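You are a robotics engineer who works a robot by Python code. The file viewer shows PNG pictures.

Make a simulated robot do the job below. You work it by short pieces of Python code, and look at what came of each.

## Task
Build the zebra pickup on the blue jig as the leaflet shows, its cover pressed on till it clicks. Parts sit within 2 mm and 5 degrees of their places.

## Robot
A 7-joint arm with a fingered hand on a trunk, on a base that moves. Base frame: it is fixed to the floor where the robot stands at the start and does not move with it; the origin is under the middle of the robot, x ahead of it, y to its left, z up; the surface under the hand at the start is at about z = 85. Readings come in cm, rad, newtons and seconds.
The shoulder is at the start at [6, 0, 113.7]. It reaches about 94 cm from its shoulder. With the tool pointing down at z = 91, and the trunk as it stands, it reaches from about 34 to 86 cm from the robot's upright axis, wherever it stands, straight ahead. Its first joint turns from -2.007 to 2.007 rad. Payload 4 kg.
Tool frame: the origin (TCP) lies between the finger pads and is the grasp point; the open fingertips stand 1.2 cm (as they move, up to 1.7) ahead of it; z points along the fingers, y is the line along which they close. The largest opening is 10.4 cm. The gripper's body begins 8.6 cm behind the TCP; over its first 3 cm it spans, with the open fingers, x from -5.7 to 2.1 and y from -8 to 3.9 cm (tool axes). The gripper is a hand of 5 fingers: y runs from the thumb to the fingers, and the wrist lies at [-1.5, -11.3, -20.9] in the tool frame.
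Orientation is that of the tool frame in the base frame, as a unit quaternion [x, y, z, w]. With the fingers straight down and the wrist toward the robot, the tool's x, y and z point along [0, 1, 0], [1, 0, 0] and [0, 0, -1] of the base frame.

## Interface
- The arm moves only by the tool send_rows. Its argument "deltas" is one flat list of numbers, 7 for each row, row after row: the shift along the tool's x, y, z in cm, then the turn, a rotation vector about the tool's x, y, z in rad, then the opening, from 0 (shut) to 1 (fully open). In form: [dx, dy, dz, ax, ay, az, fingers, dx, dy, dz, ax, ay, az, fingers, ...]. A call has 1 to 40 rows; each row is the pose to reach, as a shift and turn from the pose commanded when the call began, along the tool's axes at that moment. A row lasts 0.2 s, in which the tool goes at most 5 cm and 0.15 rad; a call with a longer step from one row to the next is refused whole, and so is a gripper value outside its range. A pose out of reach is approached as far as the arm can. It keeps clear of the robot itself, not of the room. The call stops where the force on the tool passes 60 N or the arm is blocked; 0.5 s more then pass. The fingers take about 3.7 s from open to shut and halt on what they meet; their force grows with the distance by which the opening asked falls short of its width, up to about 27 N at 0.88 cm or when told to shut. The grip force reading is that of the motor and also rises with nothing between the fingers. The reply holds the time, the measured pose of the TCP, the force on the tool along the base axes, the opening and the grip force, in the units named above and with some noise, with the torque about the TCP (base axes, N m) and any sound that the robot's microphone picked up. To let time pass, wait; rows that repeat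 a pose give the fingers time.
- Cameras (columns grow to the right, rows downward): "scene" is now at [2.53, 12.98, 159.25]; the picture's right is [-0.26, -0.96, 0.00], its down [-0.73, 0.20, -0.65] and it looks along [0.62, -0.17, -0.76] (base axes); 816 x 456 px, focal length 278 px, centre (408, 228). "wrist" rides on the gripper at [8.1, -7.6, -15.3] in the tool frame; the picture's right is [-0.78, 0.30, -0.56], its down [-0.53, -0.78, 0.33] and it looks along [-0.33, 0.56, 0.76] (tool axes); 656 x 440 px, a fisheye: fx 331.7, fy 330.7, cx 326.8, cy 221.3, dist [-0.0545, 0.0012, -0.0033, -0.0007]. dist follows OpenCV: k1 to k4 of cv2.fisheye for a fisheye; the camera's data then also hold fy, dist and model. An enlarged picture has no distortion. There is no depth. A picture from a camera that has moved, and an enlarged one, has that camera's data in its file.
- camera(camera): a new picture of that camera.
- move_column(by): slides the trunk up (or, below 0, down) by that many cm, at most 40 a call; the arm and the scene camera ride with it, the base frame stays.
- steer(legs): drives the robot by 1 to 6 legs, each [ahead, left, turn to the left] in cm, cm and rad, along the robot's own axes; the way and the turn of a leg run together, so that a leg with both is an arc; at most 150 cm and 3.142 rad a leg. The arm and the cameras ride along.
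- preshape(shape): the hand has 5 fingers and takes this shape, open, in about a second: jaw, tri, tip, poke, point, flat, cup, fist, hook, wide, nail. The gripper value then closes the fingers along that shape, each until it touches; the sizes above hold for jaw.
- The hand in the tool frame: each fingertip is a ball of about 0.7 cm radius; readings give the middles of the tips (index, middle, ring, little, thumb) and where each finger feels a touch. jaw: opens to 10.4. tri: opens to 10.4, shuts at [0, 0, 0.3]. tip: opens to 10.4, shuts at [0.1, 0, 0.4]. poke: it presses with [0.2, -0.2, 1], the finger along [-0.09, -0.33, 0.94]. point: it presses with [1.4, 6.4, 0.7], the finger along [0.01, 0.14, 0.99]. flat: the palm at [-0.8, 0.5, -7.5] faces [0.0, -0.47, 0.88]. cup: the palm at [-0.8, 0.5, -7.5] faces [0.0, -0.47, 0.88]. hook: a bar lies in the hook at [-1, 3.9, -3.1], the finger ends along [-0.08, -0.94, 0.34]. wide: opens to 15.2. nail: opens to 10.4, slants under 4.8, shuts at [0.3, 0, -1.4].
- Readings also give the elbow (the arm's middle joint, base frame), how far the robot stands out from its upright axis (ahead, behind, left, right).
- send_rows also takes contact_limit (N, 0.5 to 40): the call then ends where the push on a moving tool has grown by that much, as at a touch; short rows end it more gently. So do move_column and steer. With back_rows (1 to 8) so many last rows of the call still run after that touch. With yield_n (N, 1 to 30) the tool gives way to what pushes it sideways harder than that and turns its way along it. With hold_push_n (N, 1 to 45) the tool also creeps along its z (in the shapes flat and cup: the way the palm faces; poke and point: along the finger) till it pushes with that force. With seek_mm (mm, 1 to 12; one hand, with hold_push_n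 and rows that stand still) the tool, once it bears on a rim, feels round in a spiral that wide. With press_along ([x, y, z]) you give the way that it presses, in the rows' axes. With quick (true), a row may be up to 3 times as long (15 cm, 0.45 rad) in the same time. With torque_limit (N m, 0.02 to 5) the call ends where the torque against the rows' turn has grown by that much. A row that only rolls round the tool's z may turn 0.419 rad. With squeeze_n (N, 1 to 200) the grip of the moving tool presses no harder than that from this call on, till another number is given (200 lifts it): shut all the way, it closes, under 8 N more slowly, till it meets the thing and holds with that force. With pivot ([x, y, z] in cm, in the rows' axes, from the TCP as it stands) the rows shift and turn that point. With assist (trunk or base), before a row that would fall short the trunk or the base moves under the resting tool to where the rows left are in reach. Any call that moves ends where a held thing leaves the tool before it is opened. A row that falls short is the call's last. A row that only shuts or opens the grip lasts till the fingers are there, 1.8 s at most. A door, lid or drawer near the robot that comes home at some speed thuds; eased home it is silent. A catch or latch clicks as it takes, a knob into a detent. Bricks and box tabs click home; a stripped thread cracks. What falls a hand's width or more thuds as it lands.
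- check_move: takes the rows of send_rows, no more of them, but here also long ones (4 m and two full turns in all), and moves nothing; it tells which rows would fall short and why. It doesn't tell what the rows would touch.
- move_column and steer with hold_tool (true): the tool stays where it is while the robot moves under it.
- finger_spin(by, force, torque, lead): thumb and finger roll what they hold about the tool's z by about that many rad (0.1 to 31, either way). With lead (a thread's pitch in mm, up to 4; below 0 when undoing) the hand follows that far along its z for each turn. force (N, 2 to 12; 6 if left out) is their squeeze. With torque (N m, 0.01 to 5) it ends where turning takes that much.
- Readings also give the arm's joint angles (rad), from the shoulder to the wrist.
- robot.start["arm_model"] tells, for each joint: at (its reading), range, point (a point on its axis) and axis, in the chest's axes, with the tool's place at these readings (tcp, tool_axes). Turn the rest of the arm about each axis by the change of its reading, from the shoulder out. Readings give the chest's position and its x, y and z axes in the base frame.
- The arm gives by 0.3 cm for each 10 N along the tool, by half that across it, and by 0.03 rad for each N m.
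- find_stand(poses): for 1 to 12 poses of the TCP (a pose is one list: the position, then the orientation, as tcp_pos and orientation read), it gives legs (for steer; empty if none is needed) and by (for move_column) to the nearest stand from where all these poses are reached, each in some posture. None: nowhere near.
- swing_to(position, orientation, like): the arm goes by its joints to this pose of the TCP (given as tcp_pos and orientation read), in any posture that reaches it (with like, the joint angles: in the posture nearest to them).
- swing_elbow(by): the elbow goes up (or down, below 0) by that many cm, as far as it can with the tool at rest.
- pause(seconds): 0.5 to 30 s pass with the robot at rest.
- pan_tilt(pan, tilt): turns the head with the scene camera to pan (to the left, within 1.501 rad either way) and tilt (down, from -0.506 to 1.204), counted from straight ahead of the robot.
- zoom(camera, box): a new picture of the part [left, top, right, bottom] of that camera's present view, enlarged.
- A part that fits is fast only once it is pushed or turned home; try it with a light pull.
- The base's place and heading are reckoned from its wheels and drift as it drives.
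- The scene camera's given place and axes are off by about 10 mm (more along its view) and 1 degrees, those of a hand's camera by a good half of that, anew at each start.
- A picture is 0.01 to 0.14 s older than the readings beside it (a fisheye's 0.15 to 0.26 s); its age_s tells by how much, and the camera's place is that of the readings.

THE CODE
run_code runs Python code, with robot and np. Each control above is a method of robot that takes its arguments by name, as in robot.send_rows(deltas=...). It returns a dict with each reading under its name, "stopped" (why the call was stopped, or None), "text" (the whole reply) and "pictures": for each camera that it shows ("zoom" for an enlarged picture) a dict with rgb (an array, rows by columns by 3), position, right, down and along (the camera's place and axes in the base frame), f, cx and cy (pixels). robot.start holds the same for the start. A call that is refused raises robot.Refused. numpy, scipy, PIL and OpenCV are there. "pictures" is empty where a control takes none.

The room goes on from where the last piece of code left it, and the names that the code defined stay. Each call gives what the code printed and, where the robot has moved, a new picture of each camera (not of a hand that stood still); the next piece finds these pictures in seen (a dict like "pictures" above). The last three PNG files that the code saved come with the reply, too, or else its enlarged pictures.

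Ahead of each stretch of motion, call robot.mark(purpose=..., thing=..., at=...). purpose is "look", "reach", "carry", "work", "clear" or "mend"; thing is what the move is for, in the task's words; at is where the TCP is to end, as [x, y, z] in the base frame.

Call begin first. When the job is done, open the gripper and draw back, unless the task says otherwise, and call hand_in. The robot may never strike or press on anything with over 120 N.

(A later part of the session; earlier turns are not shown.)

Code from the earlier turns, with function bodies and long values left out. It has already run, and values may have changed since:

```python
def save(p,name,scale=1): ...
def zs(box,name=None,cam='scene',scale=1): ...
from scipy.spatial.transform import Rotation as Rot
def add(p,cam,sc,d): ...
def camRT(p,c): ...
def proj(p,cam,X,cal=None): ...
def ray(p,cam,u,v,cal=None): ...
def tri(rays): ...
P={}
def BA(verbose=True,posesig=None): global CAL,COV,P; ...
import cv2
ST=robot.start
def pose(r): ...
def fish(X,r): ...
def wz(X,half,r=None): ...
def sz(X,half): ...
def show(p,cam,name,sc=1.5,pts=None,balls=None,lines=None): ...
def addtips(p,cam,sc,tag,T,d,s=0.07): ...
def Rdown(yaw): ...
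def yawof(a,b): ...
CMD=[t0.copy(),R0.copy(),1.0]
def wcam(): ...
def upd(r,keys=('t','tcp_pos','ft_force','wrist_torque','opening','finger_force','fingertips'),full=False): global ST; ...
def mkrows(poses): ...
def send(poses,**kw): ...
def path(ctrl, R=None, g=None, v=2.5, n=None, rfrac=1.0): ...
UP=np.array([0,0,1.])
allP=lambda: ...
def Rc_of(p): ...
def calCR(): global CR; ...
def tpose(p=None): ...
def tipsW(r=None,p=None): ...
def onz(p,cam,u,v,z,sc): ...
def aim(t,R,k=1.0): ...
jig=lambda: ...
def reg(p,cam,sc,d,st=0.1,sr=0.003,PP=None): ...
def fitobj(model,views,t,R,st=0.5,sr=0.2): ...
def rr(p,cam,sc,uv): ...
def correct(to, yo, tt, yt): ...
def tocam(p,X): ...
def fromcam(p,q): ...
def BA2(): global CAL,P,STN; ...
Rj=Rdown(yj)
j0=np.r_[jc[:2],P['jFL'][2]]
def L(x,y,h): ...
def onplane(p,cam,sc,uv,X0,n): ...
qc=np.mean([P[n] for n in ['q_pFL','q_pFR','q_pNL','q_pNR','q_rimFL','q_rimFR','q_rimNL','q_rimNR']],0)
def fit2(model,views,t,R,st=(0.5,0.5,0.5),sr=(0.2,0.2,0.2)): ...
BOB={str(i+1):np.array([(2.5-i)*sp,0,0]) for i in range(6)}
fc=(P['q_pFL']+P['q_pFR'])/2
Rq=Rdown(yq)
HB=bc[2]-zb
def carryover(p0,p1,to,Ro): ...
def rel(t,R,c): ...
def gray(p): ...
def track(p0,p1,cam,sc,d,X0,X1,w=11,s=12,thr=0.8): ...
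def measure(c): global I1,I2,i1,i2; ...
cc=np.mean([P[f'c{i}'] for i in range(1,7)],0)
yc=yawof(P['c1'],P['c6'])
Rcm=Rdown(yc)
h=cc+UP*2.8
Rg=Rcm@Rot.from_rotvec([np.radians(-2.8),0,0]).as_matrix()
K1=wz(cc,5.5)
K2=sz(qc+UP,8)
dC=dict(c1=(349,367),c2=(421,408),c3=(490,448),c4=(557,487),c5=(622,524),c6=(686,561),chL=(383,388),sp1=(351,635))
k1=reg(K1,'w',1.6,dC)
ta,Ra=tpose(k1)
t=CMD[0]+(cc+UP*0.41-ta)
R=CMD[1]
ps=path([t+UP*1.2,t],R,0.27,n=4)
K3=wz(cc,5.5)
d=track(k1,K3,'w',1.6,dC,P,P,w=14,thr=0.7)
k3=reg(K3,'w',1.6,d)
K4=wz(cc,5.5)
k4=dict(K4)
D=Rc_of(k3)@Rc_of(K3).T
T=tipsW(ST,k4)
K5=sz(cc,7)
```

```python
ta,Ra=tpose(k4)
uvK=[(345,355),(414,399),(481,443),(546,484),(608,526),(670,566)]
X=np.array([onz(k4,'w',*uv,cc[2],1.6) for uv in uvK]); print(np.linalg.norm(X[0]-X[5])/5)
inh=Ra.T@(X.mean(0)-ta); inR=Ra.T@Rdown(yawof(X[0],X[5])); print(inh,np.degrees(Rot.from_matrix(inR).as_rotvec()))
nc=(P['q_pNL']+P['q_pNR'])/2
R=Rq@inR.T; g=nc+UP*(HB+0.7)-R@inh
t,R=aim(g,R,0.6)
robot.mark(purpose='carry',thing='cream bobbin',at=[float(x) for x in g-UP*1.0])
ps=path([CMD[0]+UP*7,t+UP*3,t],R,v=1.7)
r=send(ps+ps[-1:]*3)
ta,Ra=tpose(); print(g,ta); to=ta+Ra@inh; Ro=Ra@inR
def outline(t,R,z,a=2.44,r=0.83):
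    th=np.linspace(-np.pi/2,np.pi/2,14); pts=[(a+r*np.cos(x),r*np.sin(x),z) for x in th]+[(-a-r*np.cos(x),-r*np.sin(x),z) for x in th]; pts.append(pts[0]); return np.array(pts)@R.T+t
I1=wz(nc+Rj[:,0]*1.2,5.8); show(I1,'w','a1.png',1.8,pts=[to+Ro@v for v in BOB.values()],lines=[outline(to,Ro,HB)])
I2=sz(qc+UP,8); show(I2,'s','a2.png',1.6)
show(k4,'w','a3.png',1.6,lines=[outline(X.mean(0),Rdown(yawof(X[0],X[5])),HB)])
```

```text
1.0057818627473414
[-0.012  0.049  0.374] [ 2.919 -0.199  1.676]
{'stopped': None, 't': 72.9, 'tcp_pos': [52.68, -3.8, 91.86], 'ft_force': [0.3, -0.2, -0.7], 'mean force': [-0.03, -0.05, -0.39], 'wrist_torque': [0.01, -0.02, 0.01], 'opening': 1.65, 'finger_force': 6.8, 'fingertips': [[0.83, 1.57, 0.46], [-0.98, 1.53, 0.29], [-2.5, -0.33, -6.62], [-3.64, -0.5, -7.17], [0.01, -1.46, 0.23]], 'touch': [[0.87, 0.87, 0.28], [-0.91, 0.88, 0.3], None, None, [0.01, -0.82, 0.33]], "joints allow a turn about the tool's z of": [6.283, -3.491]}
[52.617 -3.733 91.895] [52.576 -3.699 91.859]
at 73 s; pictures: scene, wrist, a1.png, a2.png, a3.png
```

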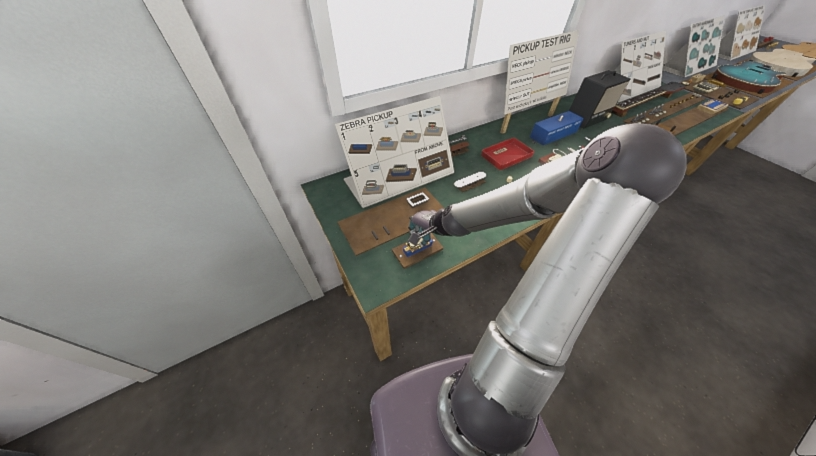

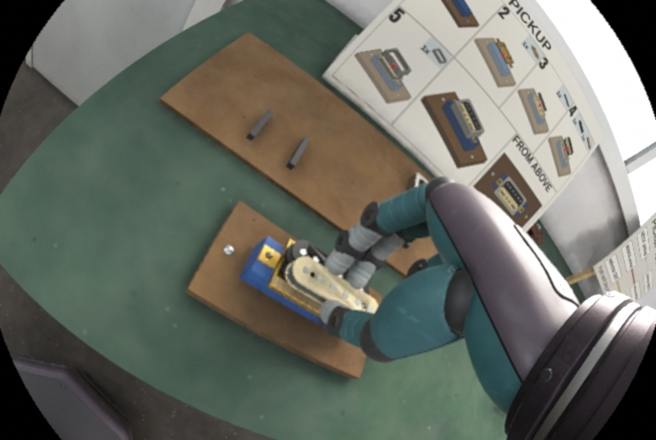

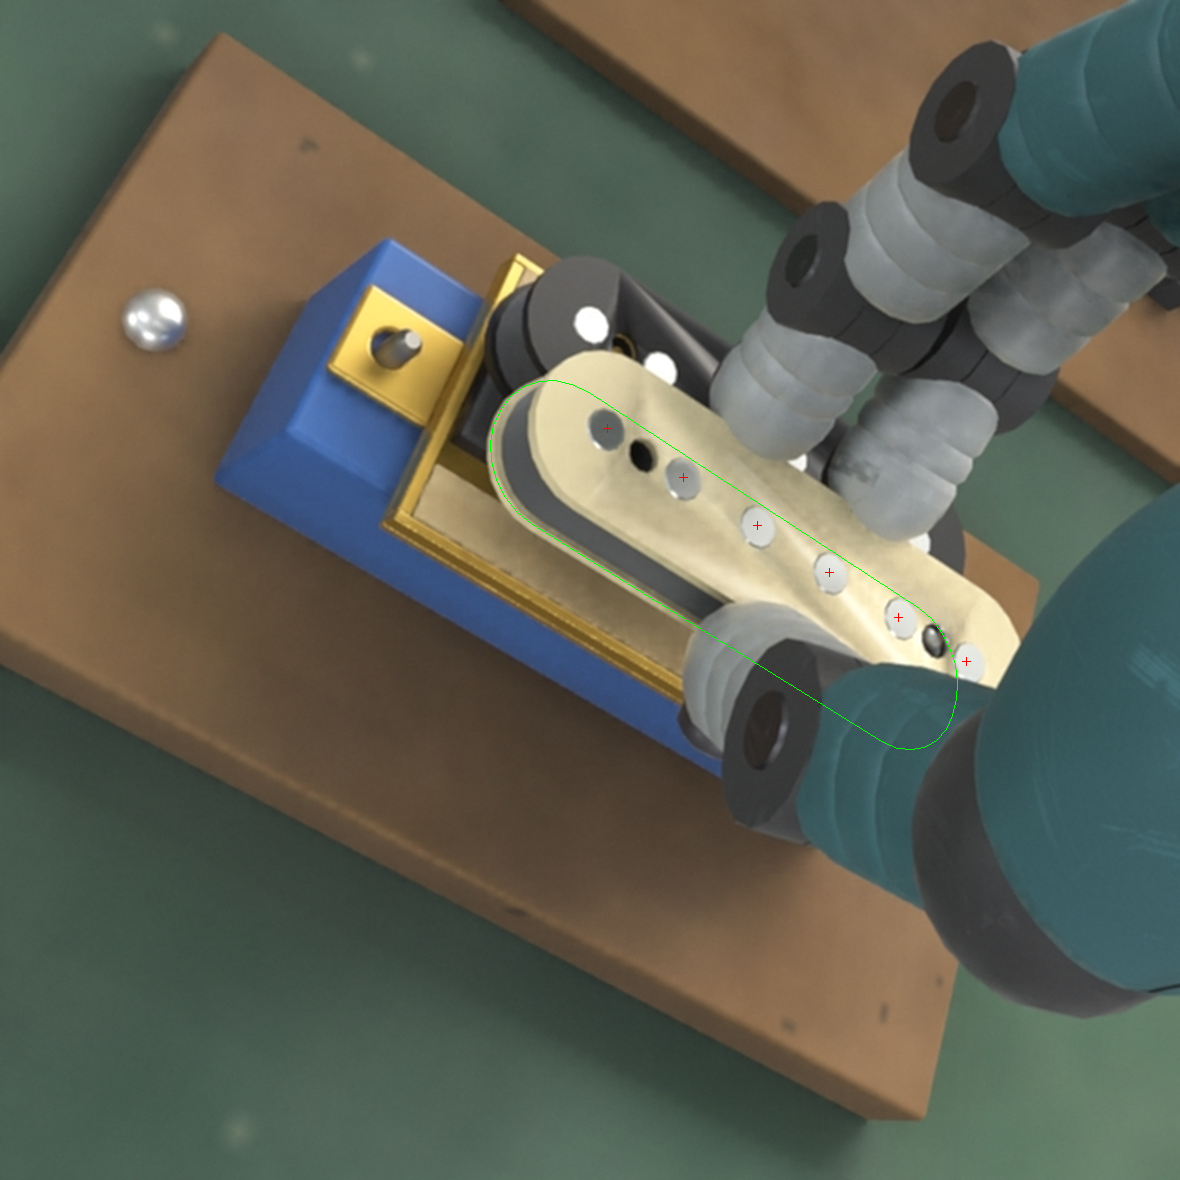

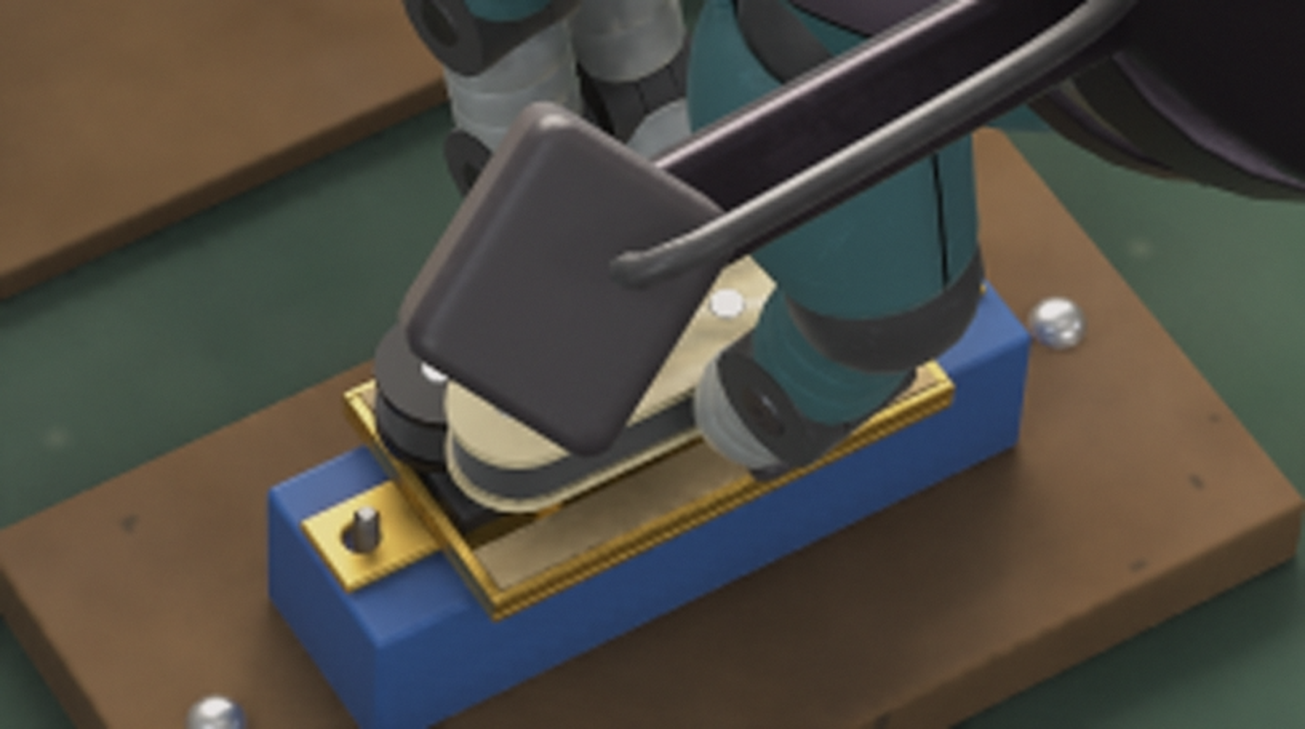

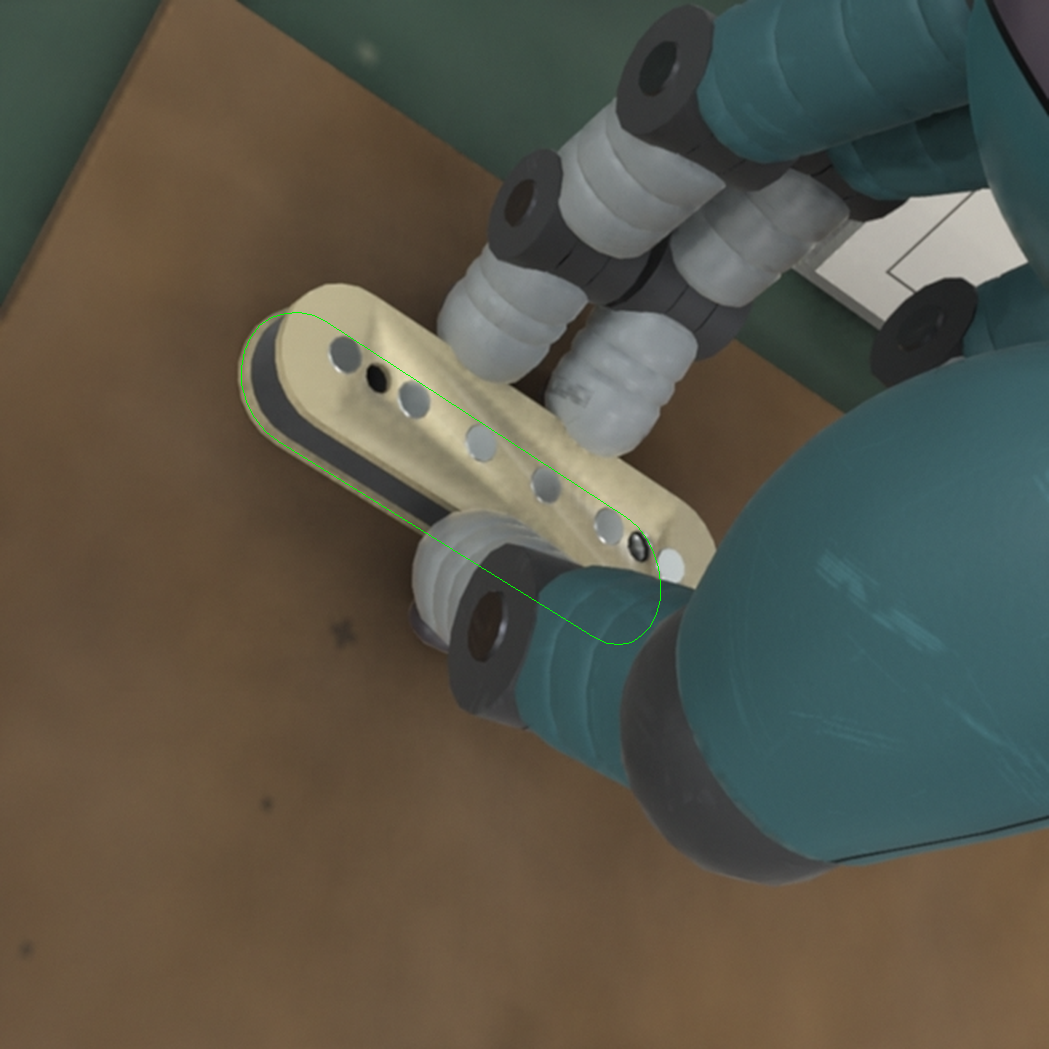

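```python
dW=dict(t3=(362,59),jbFL=(222,32),sp8=(309,146),jFL=(388,237),jNL=(290,432),scL=(155,320),jpL=(413,341),q_rimFL=(519,253),sp9=(884,1013),sp10=(789,1025),jbNR=(924,1120))
dS=dict(t3=(56,437),sp8=(128,524),jFL=(270,491),jNL=(381,646),jNR=(1031,335),scR=(1057,323),sp9=(1196,482),sp10=(1138,566),jpL=(367,512),q_rimFL=(344,395))
i1=reg(I1,'w',1.8,dW); i2=reg(I2,'s',1.6,dS)
t1,R1=carryover(I1,i1,to,Ro); rel(t1,R1,nc)
Z=wz(to,3.2); Z.update({k:i1[k] for k in ('position','right','down','along')})
def poles(p,t,R):
    im=np.asarray(p['rgb']).astype(np.float32); ratio=cv2.GaussianBlur(im[...,2]/(im[...,0]+1),(0,0),0.8); m=(ratio>0.88).astype(np.uint8)
    n,lab,st,ce=cv2.connectedComponentsWithStats(cv2.morphologyEx(m,cv2.MORPH_OPEN,np.ones((5,5),np.uint8))); out=[]
    for k,v in BOB.items():
        uv=proj(p,'w',t+R@v); l=lab[int(uv[1]),int(uv[0])]; print(k,ce[l]+.5-uv,st[l,4]); out.append((k,tuple(ce[l])))
    return out
pz=poles(Z,t1,R1); show(Z,'w','a1.png',1.8,pts=[t1+R1@v for v in BOB.values()],lines=[outline(t1,R1,0.03,2.44,0.85)])
for V in ([(Z,'w',1,1.3,pz[:5])],[(Z,'w',1,1.3,pz[:5]),(i2,'s',1.6,1,[('4',(727,303))])]):
    tq,Rq_=fit2(BOB,V,t1,R1,st=(0.1,0.1,0.08),sr=(0.005,0.01,0.03)); rel(tq,Rq_,nc)
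print('black b1,b2',[(onz(i1,'w',*uv,j0[2]+0.47+HB,1.8)-fc)@Rq for uv in [(591,325),(660,369)]])
```

```text
reg w [-0.03  -0.048  0.012 -0.002  0.001  0.   ] res 1.2 0.6
reg s [ 0.02  -0.009 -0.009  0.     0.    -0.   ] res 0.4 0.2
bottom centre [-0.014 -0.083 -0.676] deg [-0.113 -0.115  0.068]
1 [-1.993  1.736] 1187
2 [-1.286  1.599] 1164
3 [-0.108  1.307] 1142
4 [1.148 1.227] 1067
5 [3.75  3.424] 1144
6 [-105.421 -122.418] 258543
fit [ 0.03  -0.059 -0.08 ] deg [ 0.001 -1.014  0.286] sd [0.029 0.03  0.052] [0.286 0.408 0.266] res [-0.  -0.4  0.4 -0.   0.4  0.6  0.4  1.1 -1.3 -1.3]
bottom centre [-0.003 -0.142 -0.756] deg [-0.112 -1.129  0.355]
fit [ 0.084 -0.11  -0.172] deg [-0.    -0.404 -0.098] sd [0.027 0.028 0.049] [0.286 0.383 0.25 ] res [-0.7 -0.7  0.2 -0.2  0.3  0.5  0.3  0.9 -1.5 -1.7  4.4 -0.9]
bottom centre [ 0.063 -0.193 -0.848] deg [-0.112 -0.519 -0.029]
black b1,b2 [array([ 2.512, -0.008, -0.198]), array([ 1.518,  0.016, -0.198])]
at 73 s; pictures: a1.png
```

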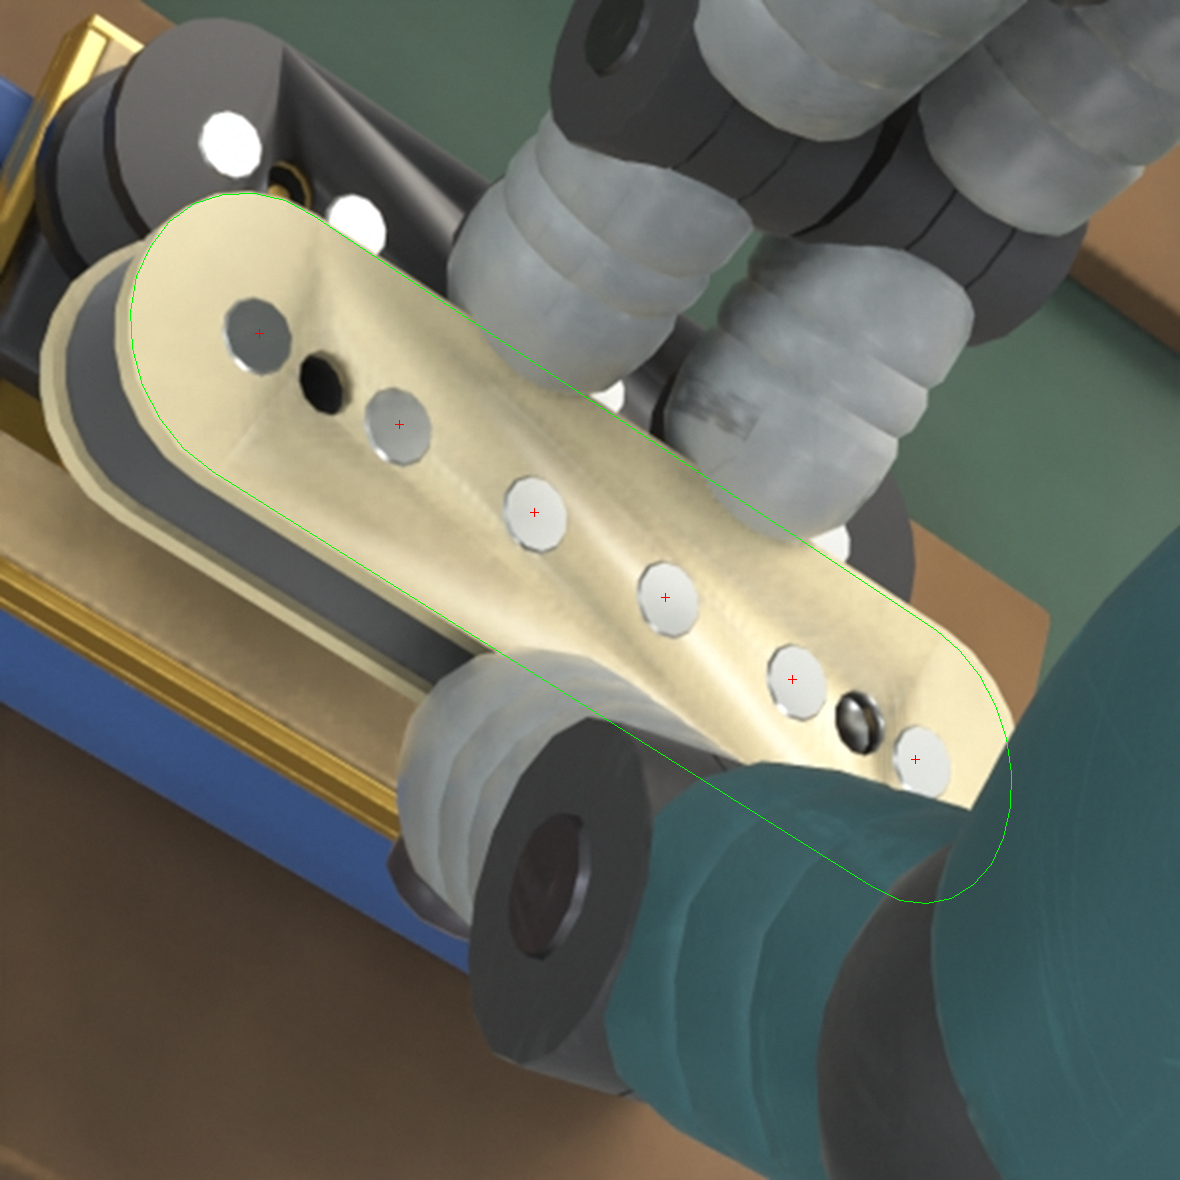

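```python
pz6=pz[:4]+[('5',(797/1.8,682/1.8)),('6',(921/1.8,762/1.8))]
tq,Rq_=fit2(BOB,[(Z,'w',1,1.3,pz6)],t1,R1,st=(0.1,0.1,0.06),sr=(0.005,0.02,0.03)); rel(tq,Rq_,nc)
Y=sz(to-UP*0.5,5); Y.update({k:i2[k] for k in ('position','right','down','along')})
LL=[outline(tq,Rq_,0.03,2.44,0.85),outline(tq,Rq_,HB,2.44,0.85)]
show(Y,'s','a1.png',1.6,pts=[tq+Rq_@v for v in BOB.values()]+[P['jpL'],P['q_rimNR']],lines=LL)
show(Z,'w','a2.png',1.5,pts=[tq+Rq_@v for v in BOB.values()],lines=LL)
print(I1['age_s'],I2['age_s'],Z['age_s'],Y['age_s'])
```

```text
fit [ 0.002 -0.022 -0.02 ] deg [ 0.    -1.077  0.189] sd [0.028 0.028 0.05 ] [0.286 0.386 0.233] res [ 0.1  0.   0.3 -0.1  0.   0.1 -0.2  0.1 -0.6 -0.1  0.4 -0.1]
bottom centre [-0.033 -0.105 -0.696] deg [-0.112 -1.192  0.258]
0.166 0.021 0.166 0.021
at 73 s; pictures: a1.png, a2.png
```

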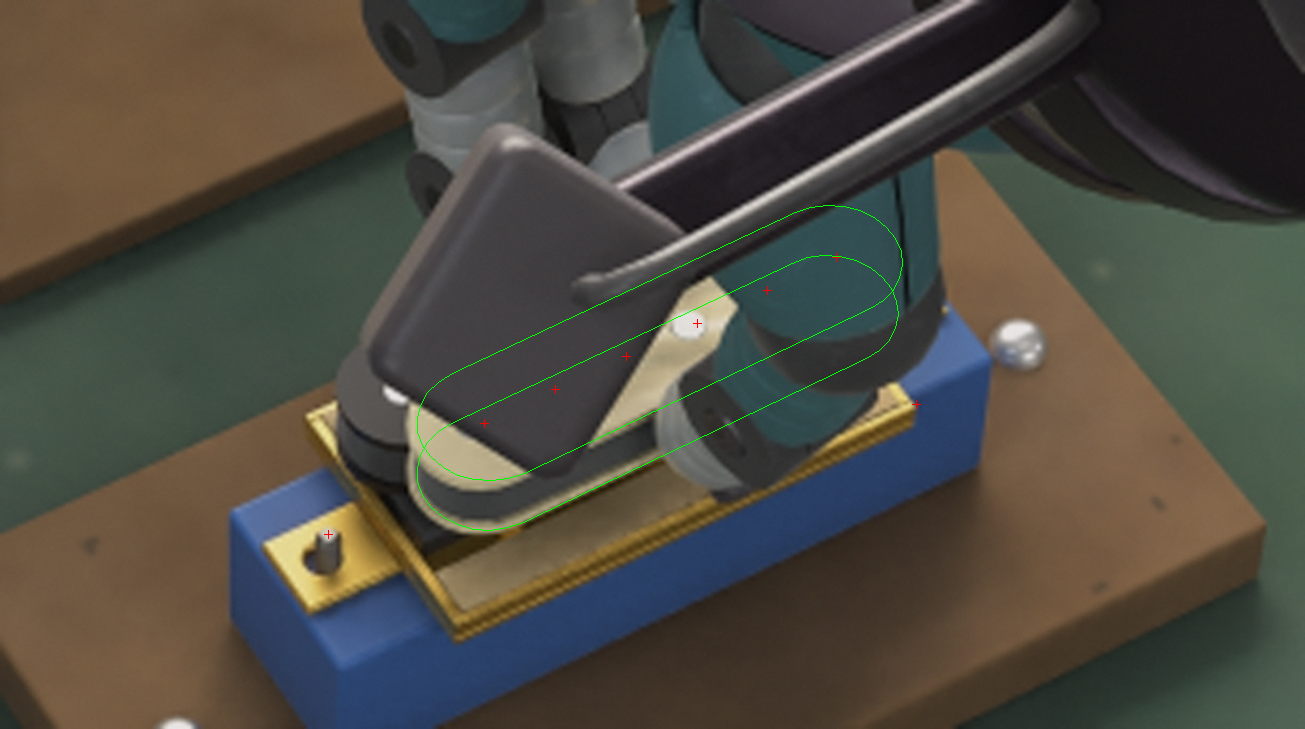

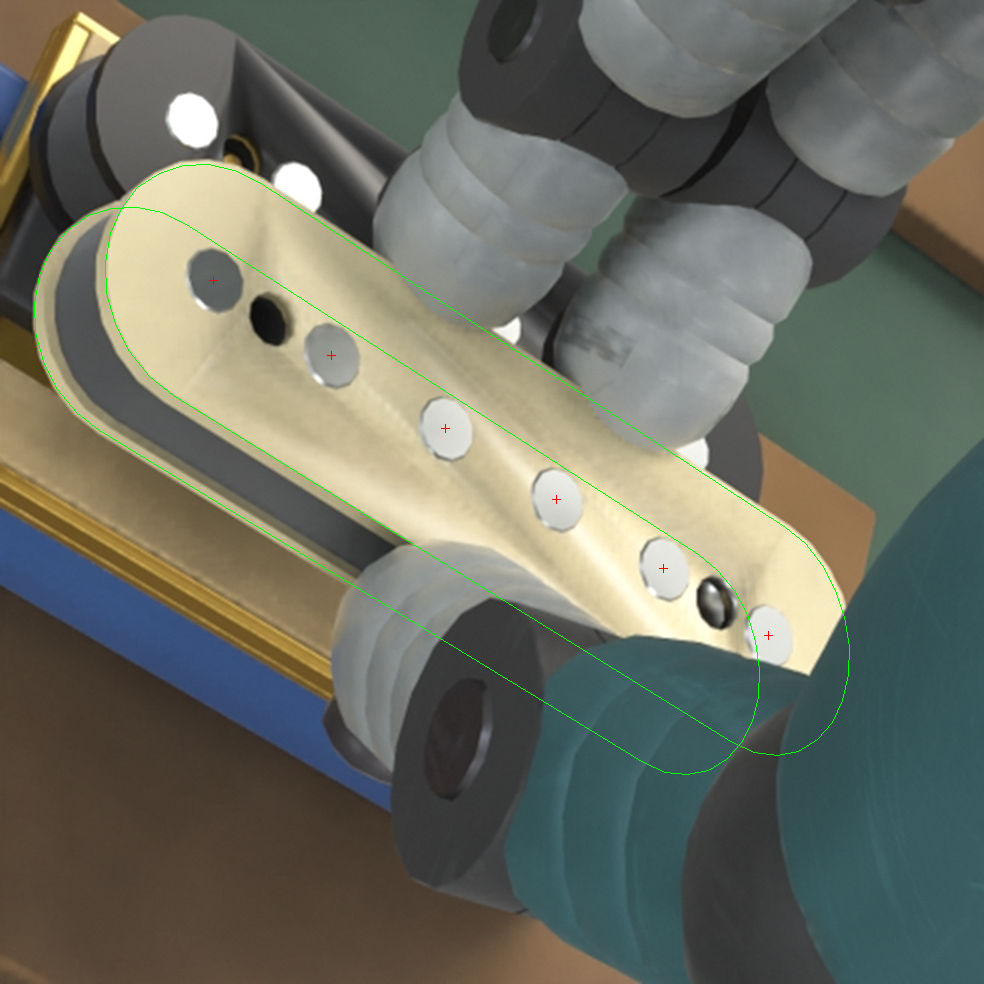

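```python
ta,Ra=tpose(i1); inh=Ra.T@(tq-ta); inR=Ra.T@Rq_
bW={k:tuple(proj(i1,'w',tq+Rq_@v)*1.8-.5) for k,v in BOB.items()}
REF=dict(i1=i1,i2=i2,dW=dW,dS=dS,bW=bW,bS={'4':(727,303)},t=tq,R=Rq_)
def measure2(c):
    global I1,I2,i1,i2
    I1=wz(c+Rj[:,0]*1.2,5.8); I2=sz(qc+UP,8)
    a=track(REF['i1'],I1,'w',1.8,REF['dW'],P,P); b=track(REF['i2'],I2,'s',1.6,REF['dS'],P,P); print(len(a),len(b))
    i1=reg(I1,'w',1.8,a); i2=reg(I2,'s',1.6,b); ta,Ra=tpose(i1); t1=ta+Ra@inh; R1=Ra@inR; rel(t1,R1,c)
    X0={k:REF['t']+REF['R']@v for k,v in BOB.items()}; X1={k:t1+R1@v for k,v in BOB.items()}
    a=track(REF['i1'],i1,'w',1.8,REF['bW'],X0,X1,w=13); print('slip px',{k:(np.array(v)-proj(i1,'w',X1[k])*1.8+.5).round(1) for k,v in a.items()})
    b=track(REF['i2'],i2,'s',1.6,REF['bS'],X0,X1,w=13,thr=0.6)
    for k,v in b.items(): print('scene says',(onz(i2,'s',*v,X1[k][2],1.6)-X1[k])@Rq)
    LL=[outline(t1,R1,0.03,2.44,0.85),outline(t1,R1,HB,2.44,0.85)]
    show(i1,'w','a1.png',1.4,pts=list(X1.values())); show(i2,'s','a2.png',1.4,lines=LL,pts=list(X1.values()))
    return t1,R1
upd(robot.pause(seconds=0.7))
tq,Rq_=measure2(nc)
```

```text
{'stopped': None, 't': 73.6, 'tcp_pos': [52.68, -3.81, 91.85], 'ft_force': [-0.7, -0.1, -0.3], 'mean force': [0.26, -0.03, -0.21], 'wrist_torque': [0.0, -0.02, -0.04], 'opening': 1.65, 'finger_force': 6.7, 'fingertips': [[0.83, 1.57, 0.46], [-0.98, 1.53, 0.29], [-2.5, -0.33, -6.62], [-3.64, -0.5, -7.17], [0.01, -1.46, 0.23]], 'touch': [[0.93, 0.92, 0.26], [-0.89, 0.89, 0.26], None, None, [0.03, -0.79, 0.33]]}
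11 10
reg w [-0.015  0.046 -0.027 -0.001  0.001  0.001] res 1.3 0.62
reg s [ 0.025 -0.006 -0.013  0.     0.    -0.   ] res 0.5 0.27
bottom centre [ 0.066 -0.068 -0.638] deg [-0.106 -1.129  0.24 ]
slip px {'1': array([-0.2, -0. ]), '2': array([ 0.1, -0.1]), '3': array([0.1, 0.1]), '4': array([ 0.1, -0.1]), '5': array([0.2, 0. ]), '6': array([ 0.2, -0.1])}
scene says [-0.007  0.01   0.   ]
at 74 s; pictures: scene, wrist, a1.png, a2.png
```

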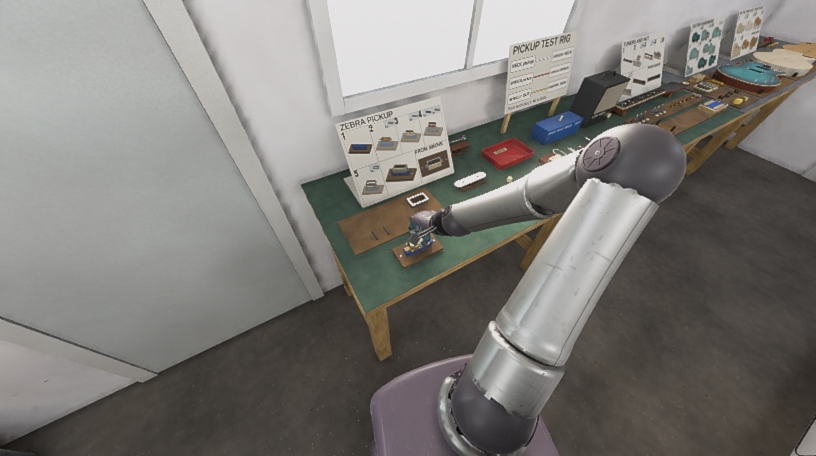

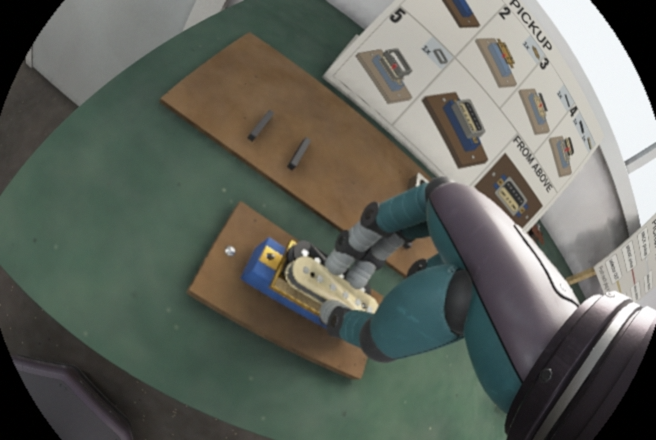

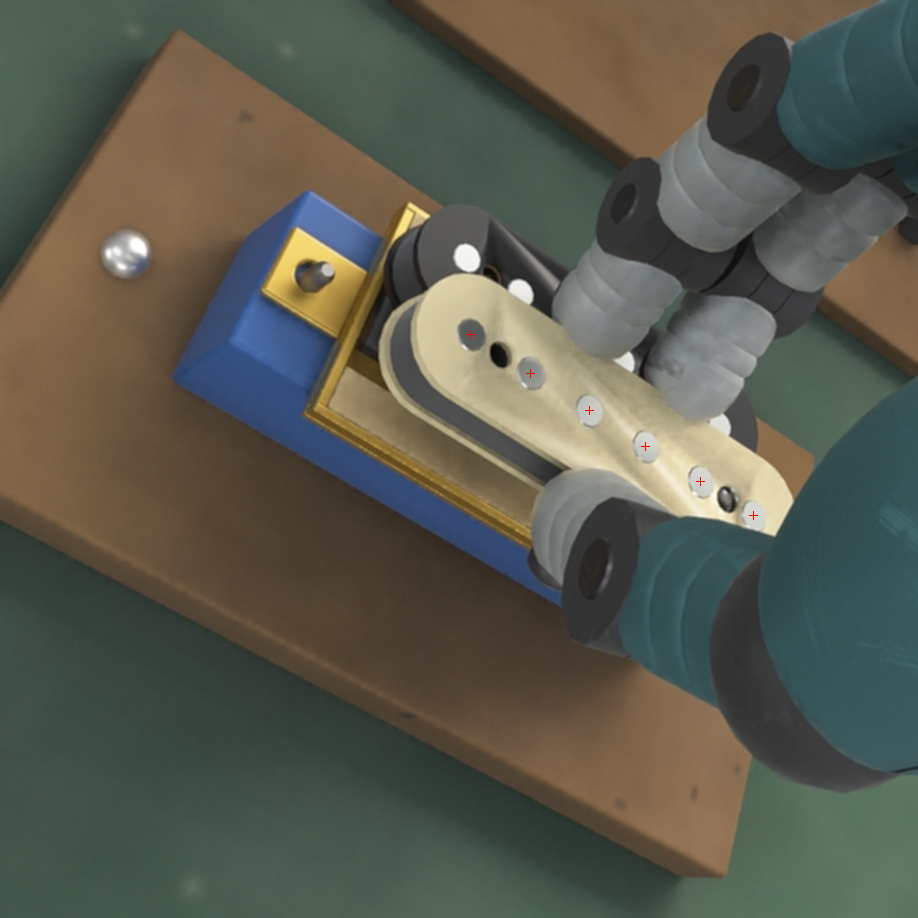

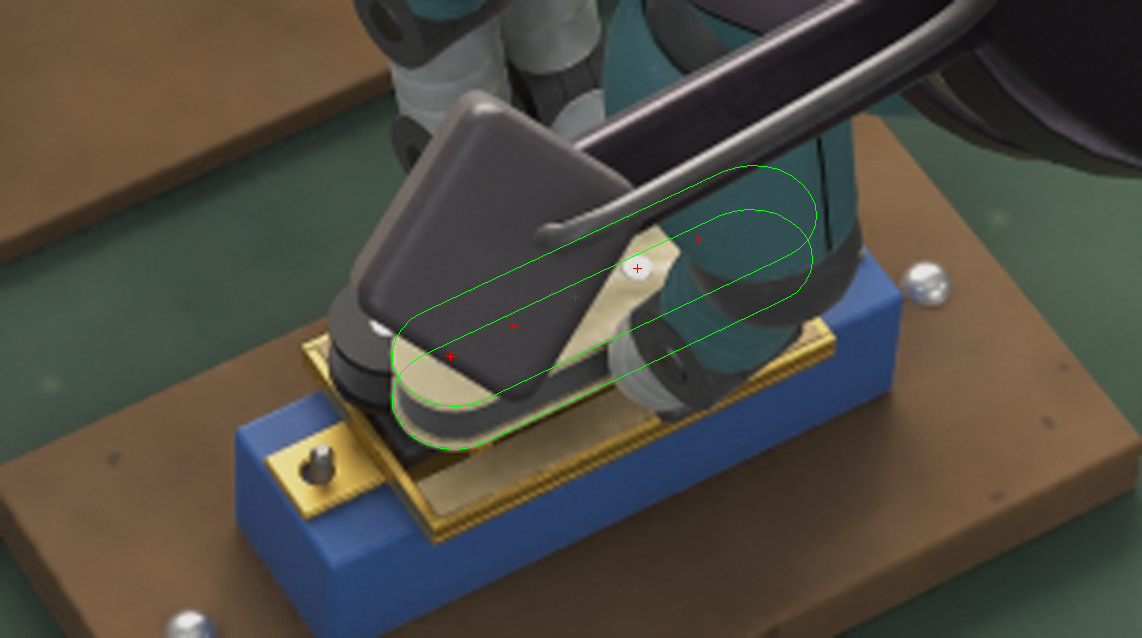

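```python
def movepoint(Xp,dXl,drot=(0,0,0)):
    ta,Ra=tpose(); D=Rot.from_rotvec(Rq@np.radians(drot)).as_matrix()
    return CMD[0]+Rq@np.array(dXl)+(D@(ta-Xp)-(ta-Xp)),D@CMD[1]
t,R=movepoint(tq+Rq_[:,2]*HB,[-0.07,0.07,0.53],(0,0.7,-0.15))
r=send([(t+UP*0.3,R,CMD[2])]+[(t,R,CMD[2])]*5,contact_limit=3)
tq,Rq_=measure2(nc)
```

```text
{'stopped': None, 't': 74.9, 'tcp_pos': [52.71, -3.73, 91.25], 'ft_force': [-0.6, 0.6, -0.7], 'mean force': [0.2, 0.12, 0.62], 'wrist_torque': [-0.02, -0.03, -0.01], 'opening': 1.59, 'finger_force': 7.6, 'fingertips': [[0.9, 1.38, 0.43], [-0.91, 1.39, 0.44], [-2.5, -0.33, -6.62], [-3.64, -0.5, -7.17], [-0.07, -1.42, 0.2]], 'touch': [[0.89, 0.84, 0.37], [-0.94, 0.89, 0.3], None, None, [0.0, -0.92, 0.35]], "joints allow a turn about the tool's z of": [6.283, -3.316]}
11 10
reg w [-0.057 -0.017  0.186 -0.001  0.     0.   ] res 1.3 0.63
reg s [ 0.019 -0.005 -0.003  0.     0.    -0.   ] res 0.5 0.25
bottom centre [-0.003 -0.009 -0.17 ] deg [ 0.038 -0.47   0.284]
slip px {'1': array([-5.8, 14.9]), '2': array([-2.6,  9.6]), '3': array([0.2, 4.8]), '4': array([2.6, 0.6]), '5': array([ 5.4, -5.6]), '6': array([5.7, 2.3])}
scene says [-0.035 -0.055  0.   ]
at 75 s; pictures: scene, wrist, a1.png, a2.png
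```

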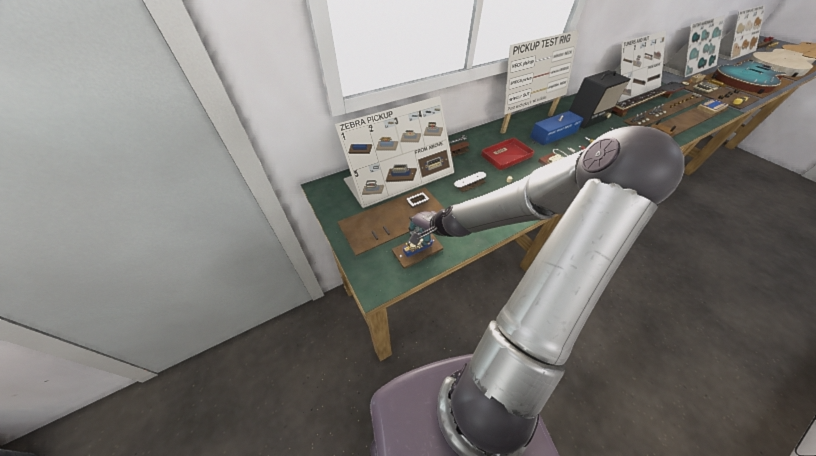

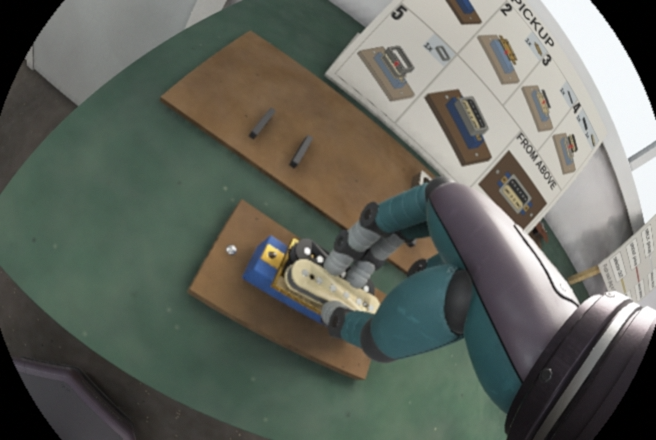

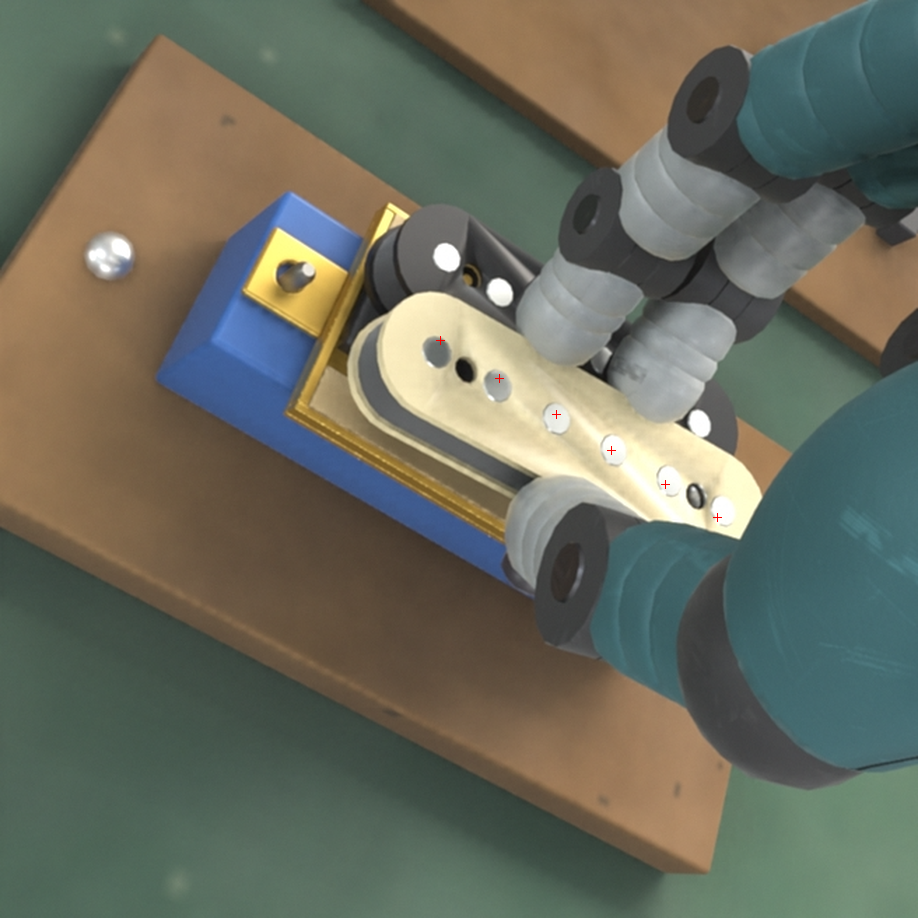

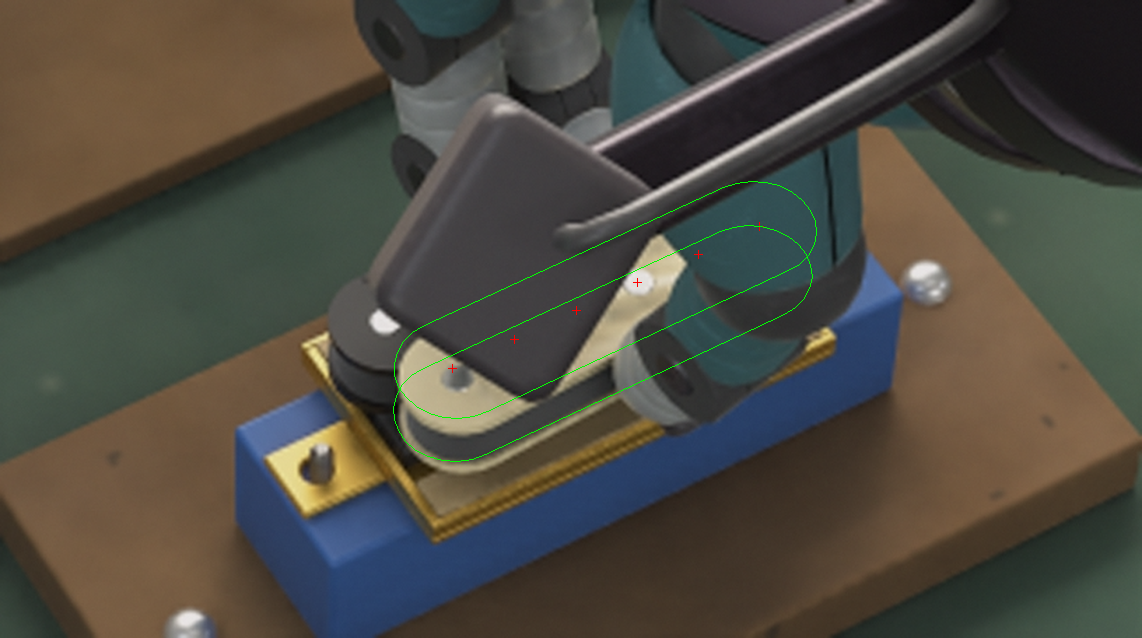

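```python
Z=wz(tq,3.2); Z.update({k:i1[k] for k in ('position','right','down','along')})
pz=poles(Z,tq,Rq_)
t2_,R2_=fit2(BOB,[(Z,'w',1,1.3,pz[:4]),(i1,'w',1.4,1.5,[('5',(669,481)),('6',(723,510))])],tq,Rq_,st=(0.1,0.1,0.06),sr=(0.005,0.03,0.1)); rel(t2_,R2_,nc)
LL=[outline(t2_,R2_,0.03,2.44,0.85),outline(t2_,R2_,HB,2.44,0.85)]
Y=sz(tq-UP*0.5,5); Y.update({k:i2[k] for k in ('position','right','down','along')})
show(Y,'s','a1.png',1.6,pts=[t2_+R2_@v for v in BOB.values()],lines=LL)
show(Z,'w','a2.png',1.8,pts=[t2_+R2_@v for v in BOB.values()],lines=LL)
```

```text
1 [-5.638 15.051] 1190
2 [-3.047 10.108] 1166
3 [0.219 5.13 ] 1131
4 [ 2.726 -0.108] 1066
5 [ 5.609 -4.2  ] 1041
6 [ 7.846 -9.063] 982
fit [-0.02  -0.021 -0.01 ] deg [-0.001 -1.364 -3.036] sd [0.028 0.029 0.052] [0.286 0.458 0.265] res [-0.2  0.2  0.4 -0.1 -0.2 -0.2  0.   0.1 -0.  -0.4 -0.2  0.3]
bottom centre [-0.047 -0.029 -0.181] deg [ 0.053 -1.833 -2.752]
at 75 s; pictures: a1.png, a2.png
```

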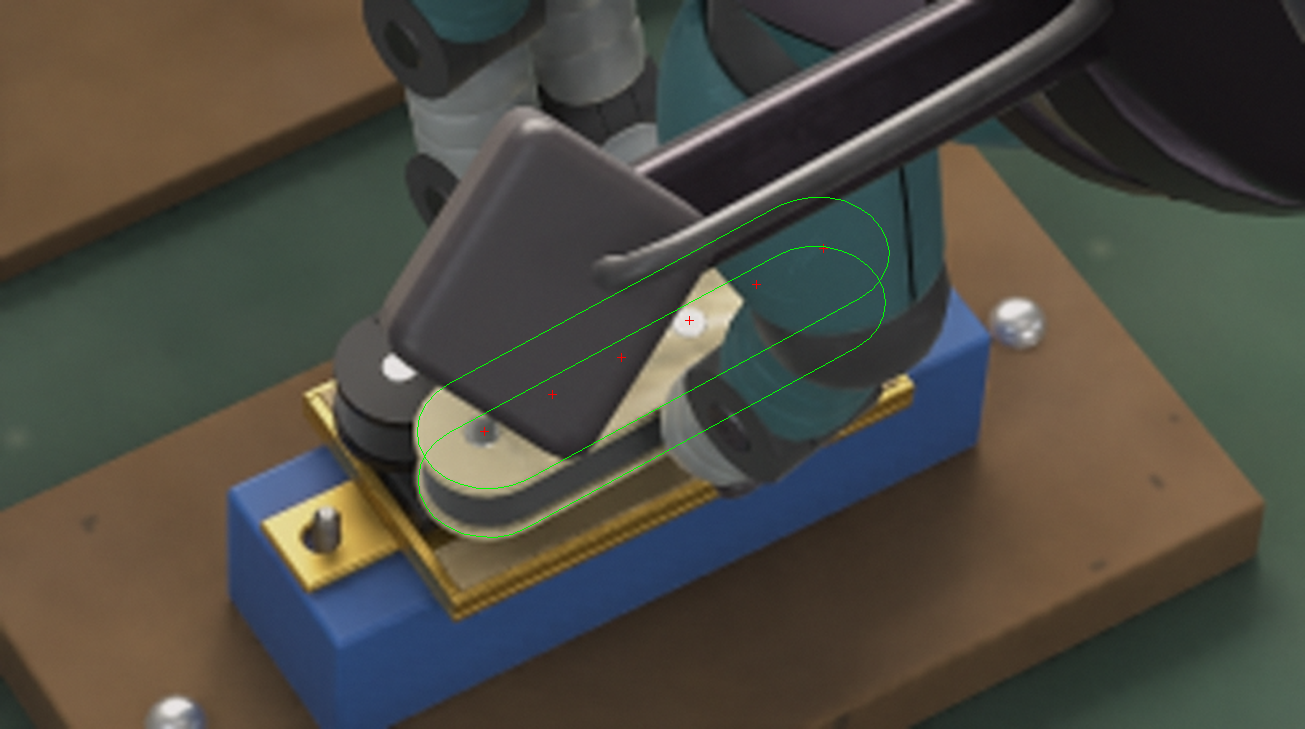

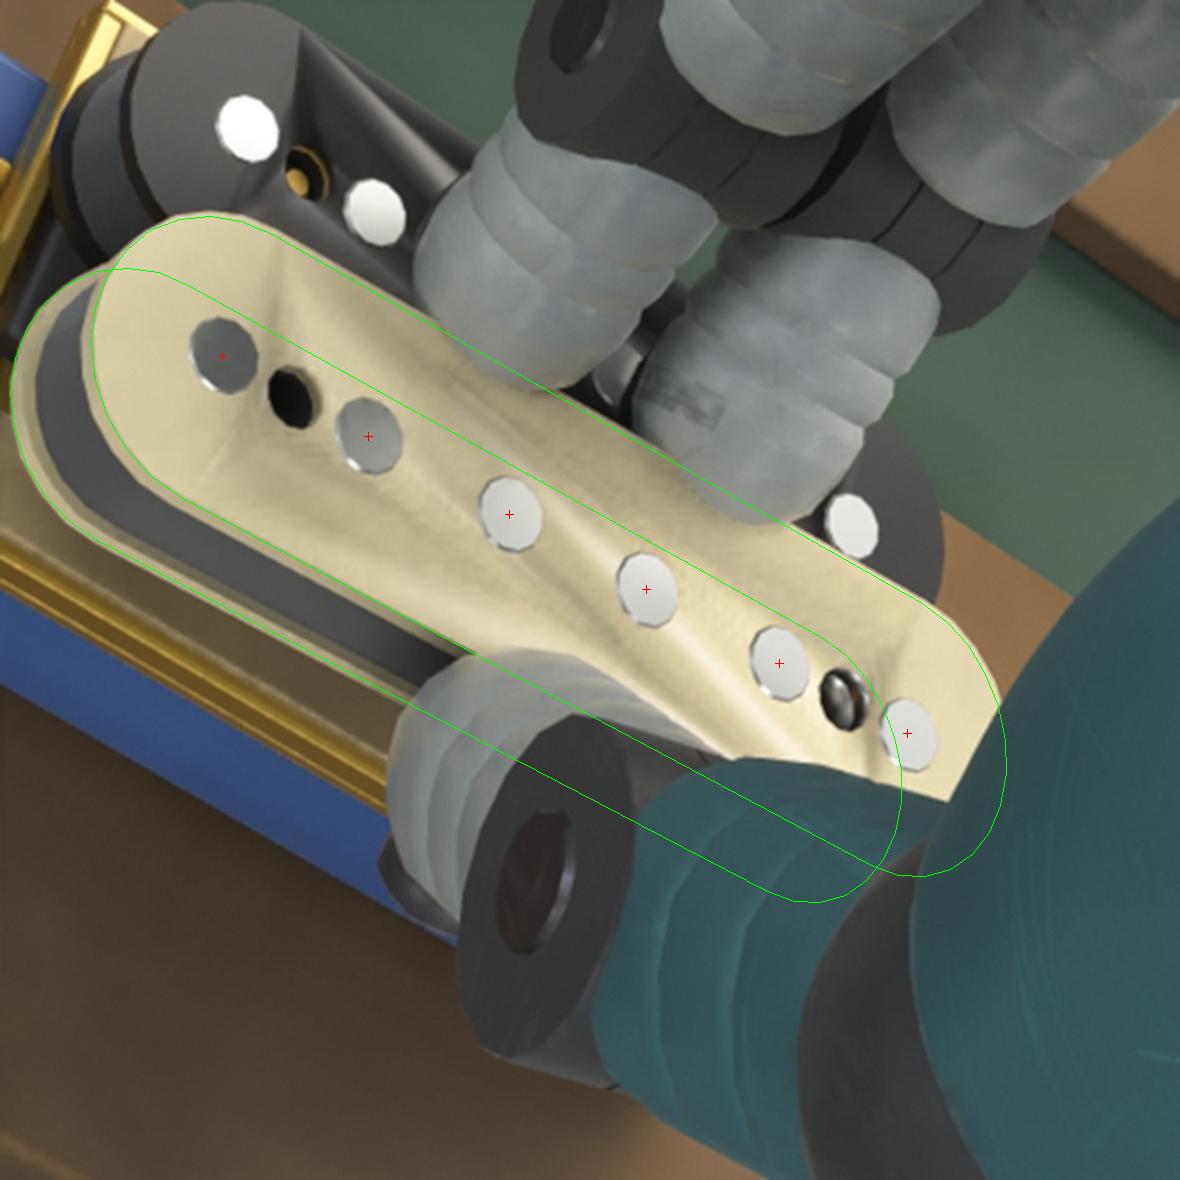

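```python
def setref(t,R,bS):
    global inh,inR
    ta,Ra=tpose(i1); inh=Ra.T@(t-ta); inR=Ra.T@R
    a=track(REF['i1'],I1,'w',1.8,REF['dW'],P,P); b=track(REF['i2'],I2,'s',1.6,REF['dS'],P,P)
    REF.update(i1=i1,i2=i2,dW=a,dS=b,bW={k:tuple(proj(i1,'w',t+R@v)*1.8-.5) for k,v in BOB.items()},bS=bS,t=t,R=R)
setref(t2_,R2_,{'4':(640*1.6/1.4,283*1.6/1.4),'1':(456*1.6/1.4,378*1.6/1.4)})
t,R=movepoint(t2_+R2_[:,2]*HB,[0.04,0.035,0.05],(0,1.4,2.75))
r=send([(t,R,CMD[2])]*6,contact_limit=3)
tq,Rq_=measure2(nc)
```

```text
{'stopped': None, 't': 76.3, 'tcp_pos': [52.71, -3.6, 91.09], 'ft_force': [0.1, 0.1, -0.7], 'mean force': [0.17, -0.03, 0.14], 'wrist_torque': [0.0, -0.03, 0.02], 'opening': 1.61, 'finger_force': 7.0, 'fingertips': [[0.9, 1.38, 0.43], [-1.04, 1.33, 0.34], [-2.5, -0.33, -6.62], [-3.64, -0.5, -7.17], [0.1, -1.53, 0.14]], 'touch': [[0.89, 0.92, 0.35], [-0.9, 0.85, 0.26], None, None, [0.01, -0.9, 0.27]], "joints allow a turn about the tool's z of": [6.283, -3.491]}
11 10
reg w [-0.081  0.01   0.05  -0.001  0.001 -0.   ] res 1.6 0.74
reg s [ 0.028 -0.018 -0.016  0.     0.    -0.   ] res 0.5 0.25
bottom centre [ 0.066 -0.021 -0.042] deg [ 0.031 -0.517 -0.268]
slip px {'1': array([  3.4, -13.5]), '2': array([ 1.3, -6.6])}
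scene says [ 0.029 -0.068  0.   ]
scene says [0.001 0.207 0.   ]
at 76 s; pictures: scene, wrist, a1.png, a2.png
```

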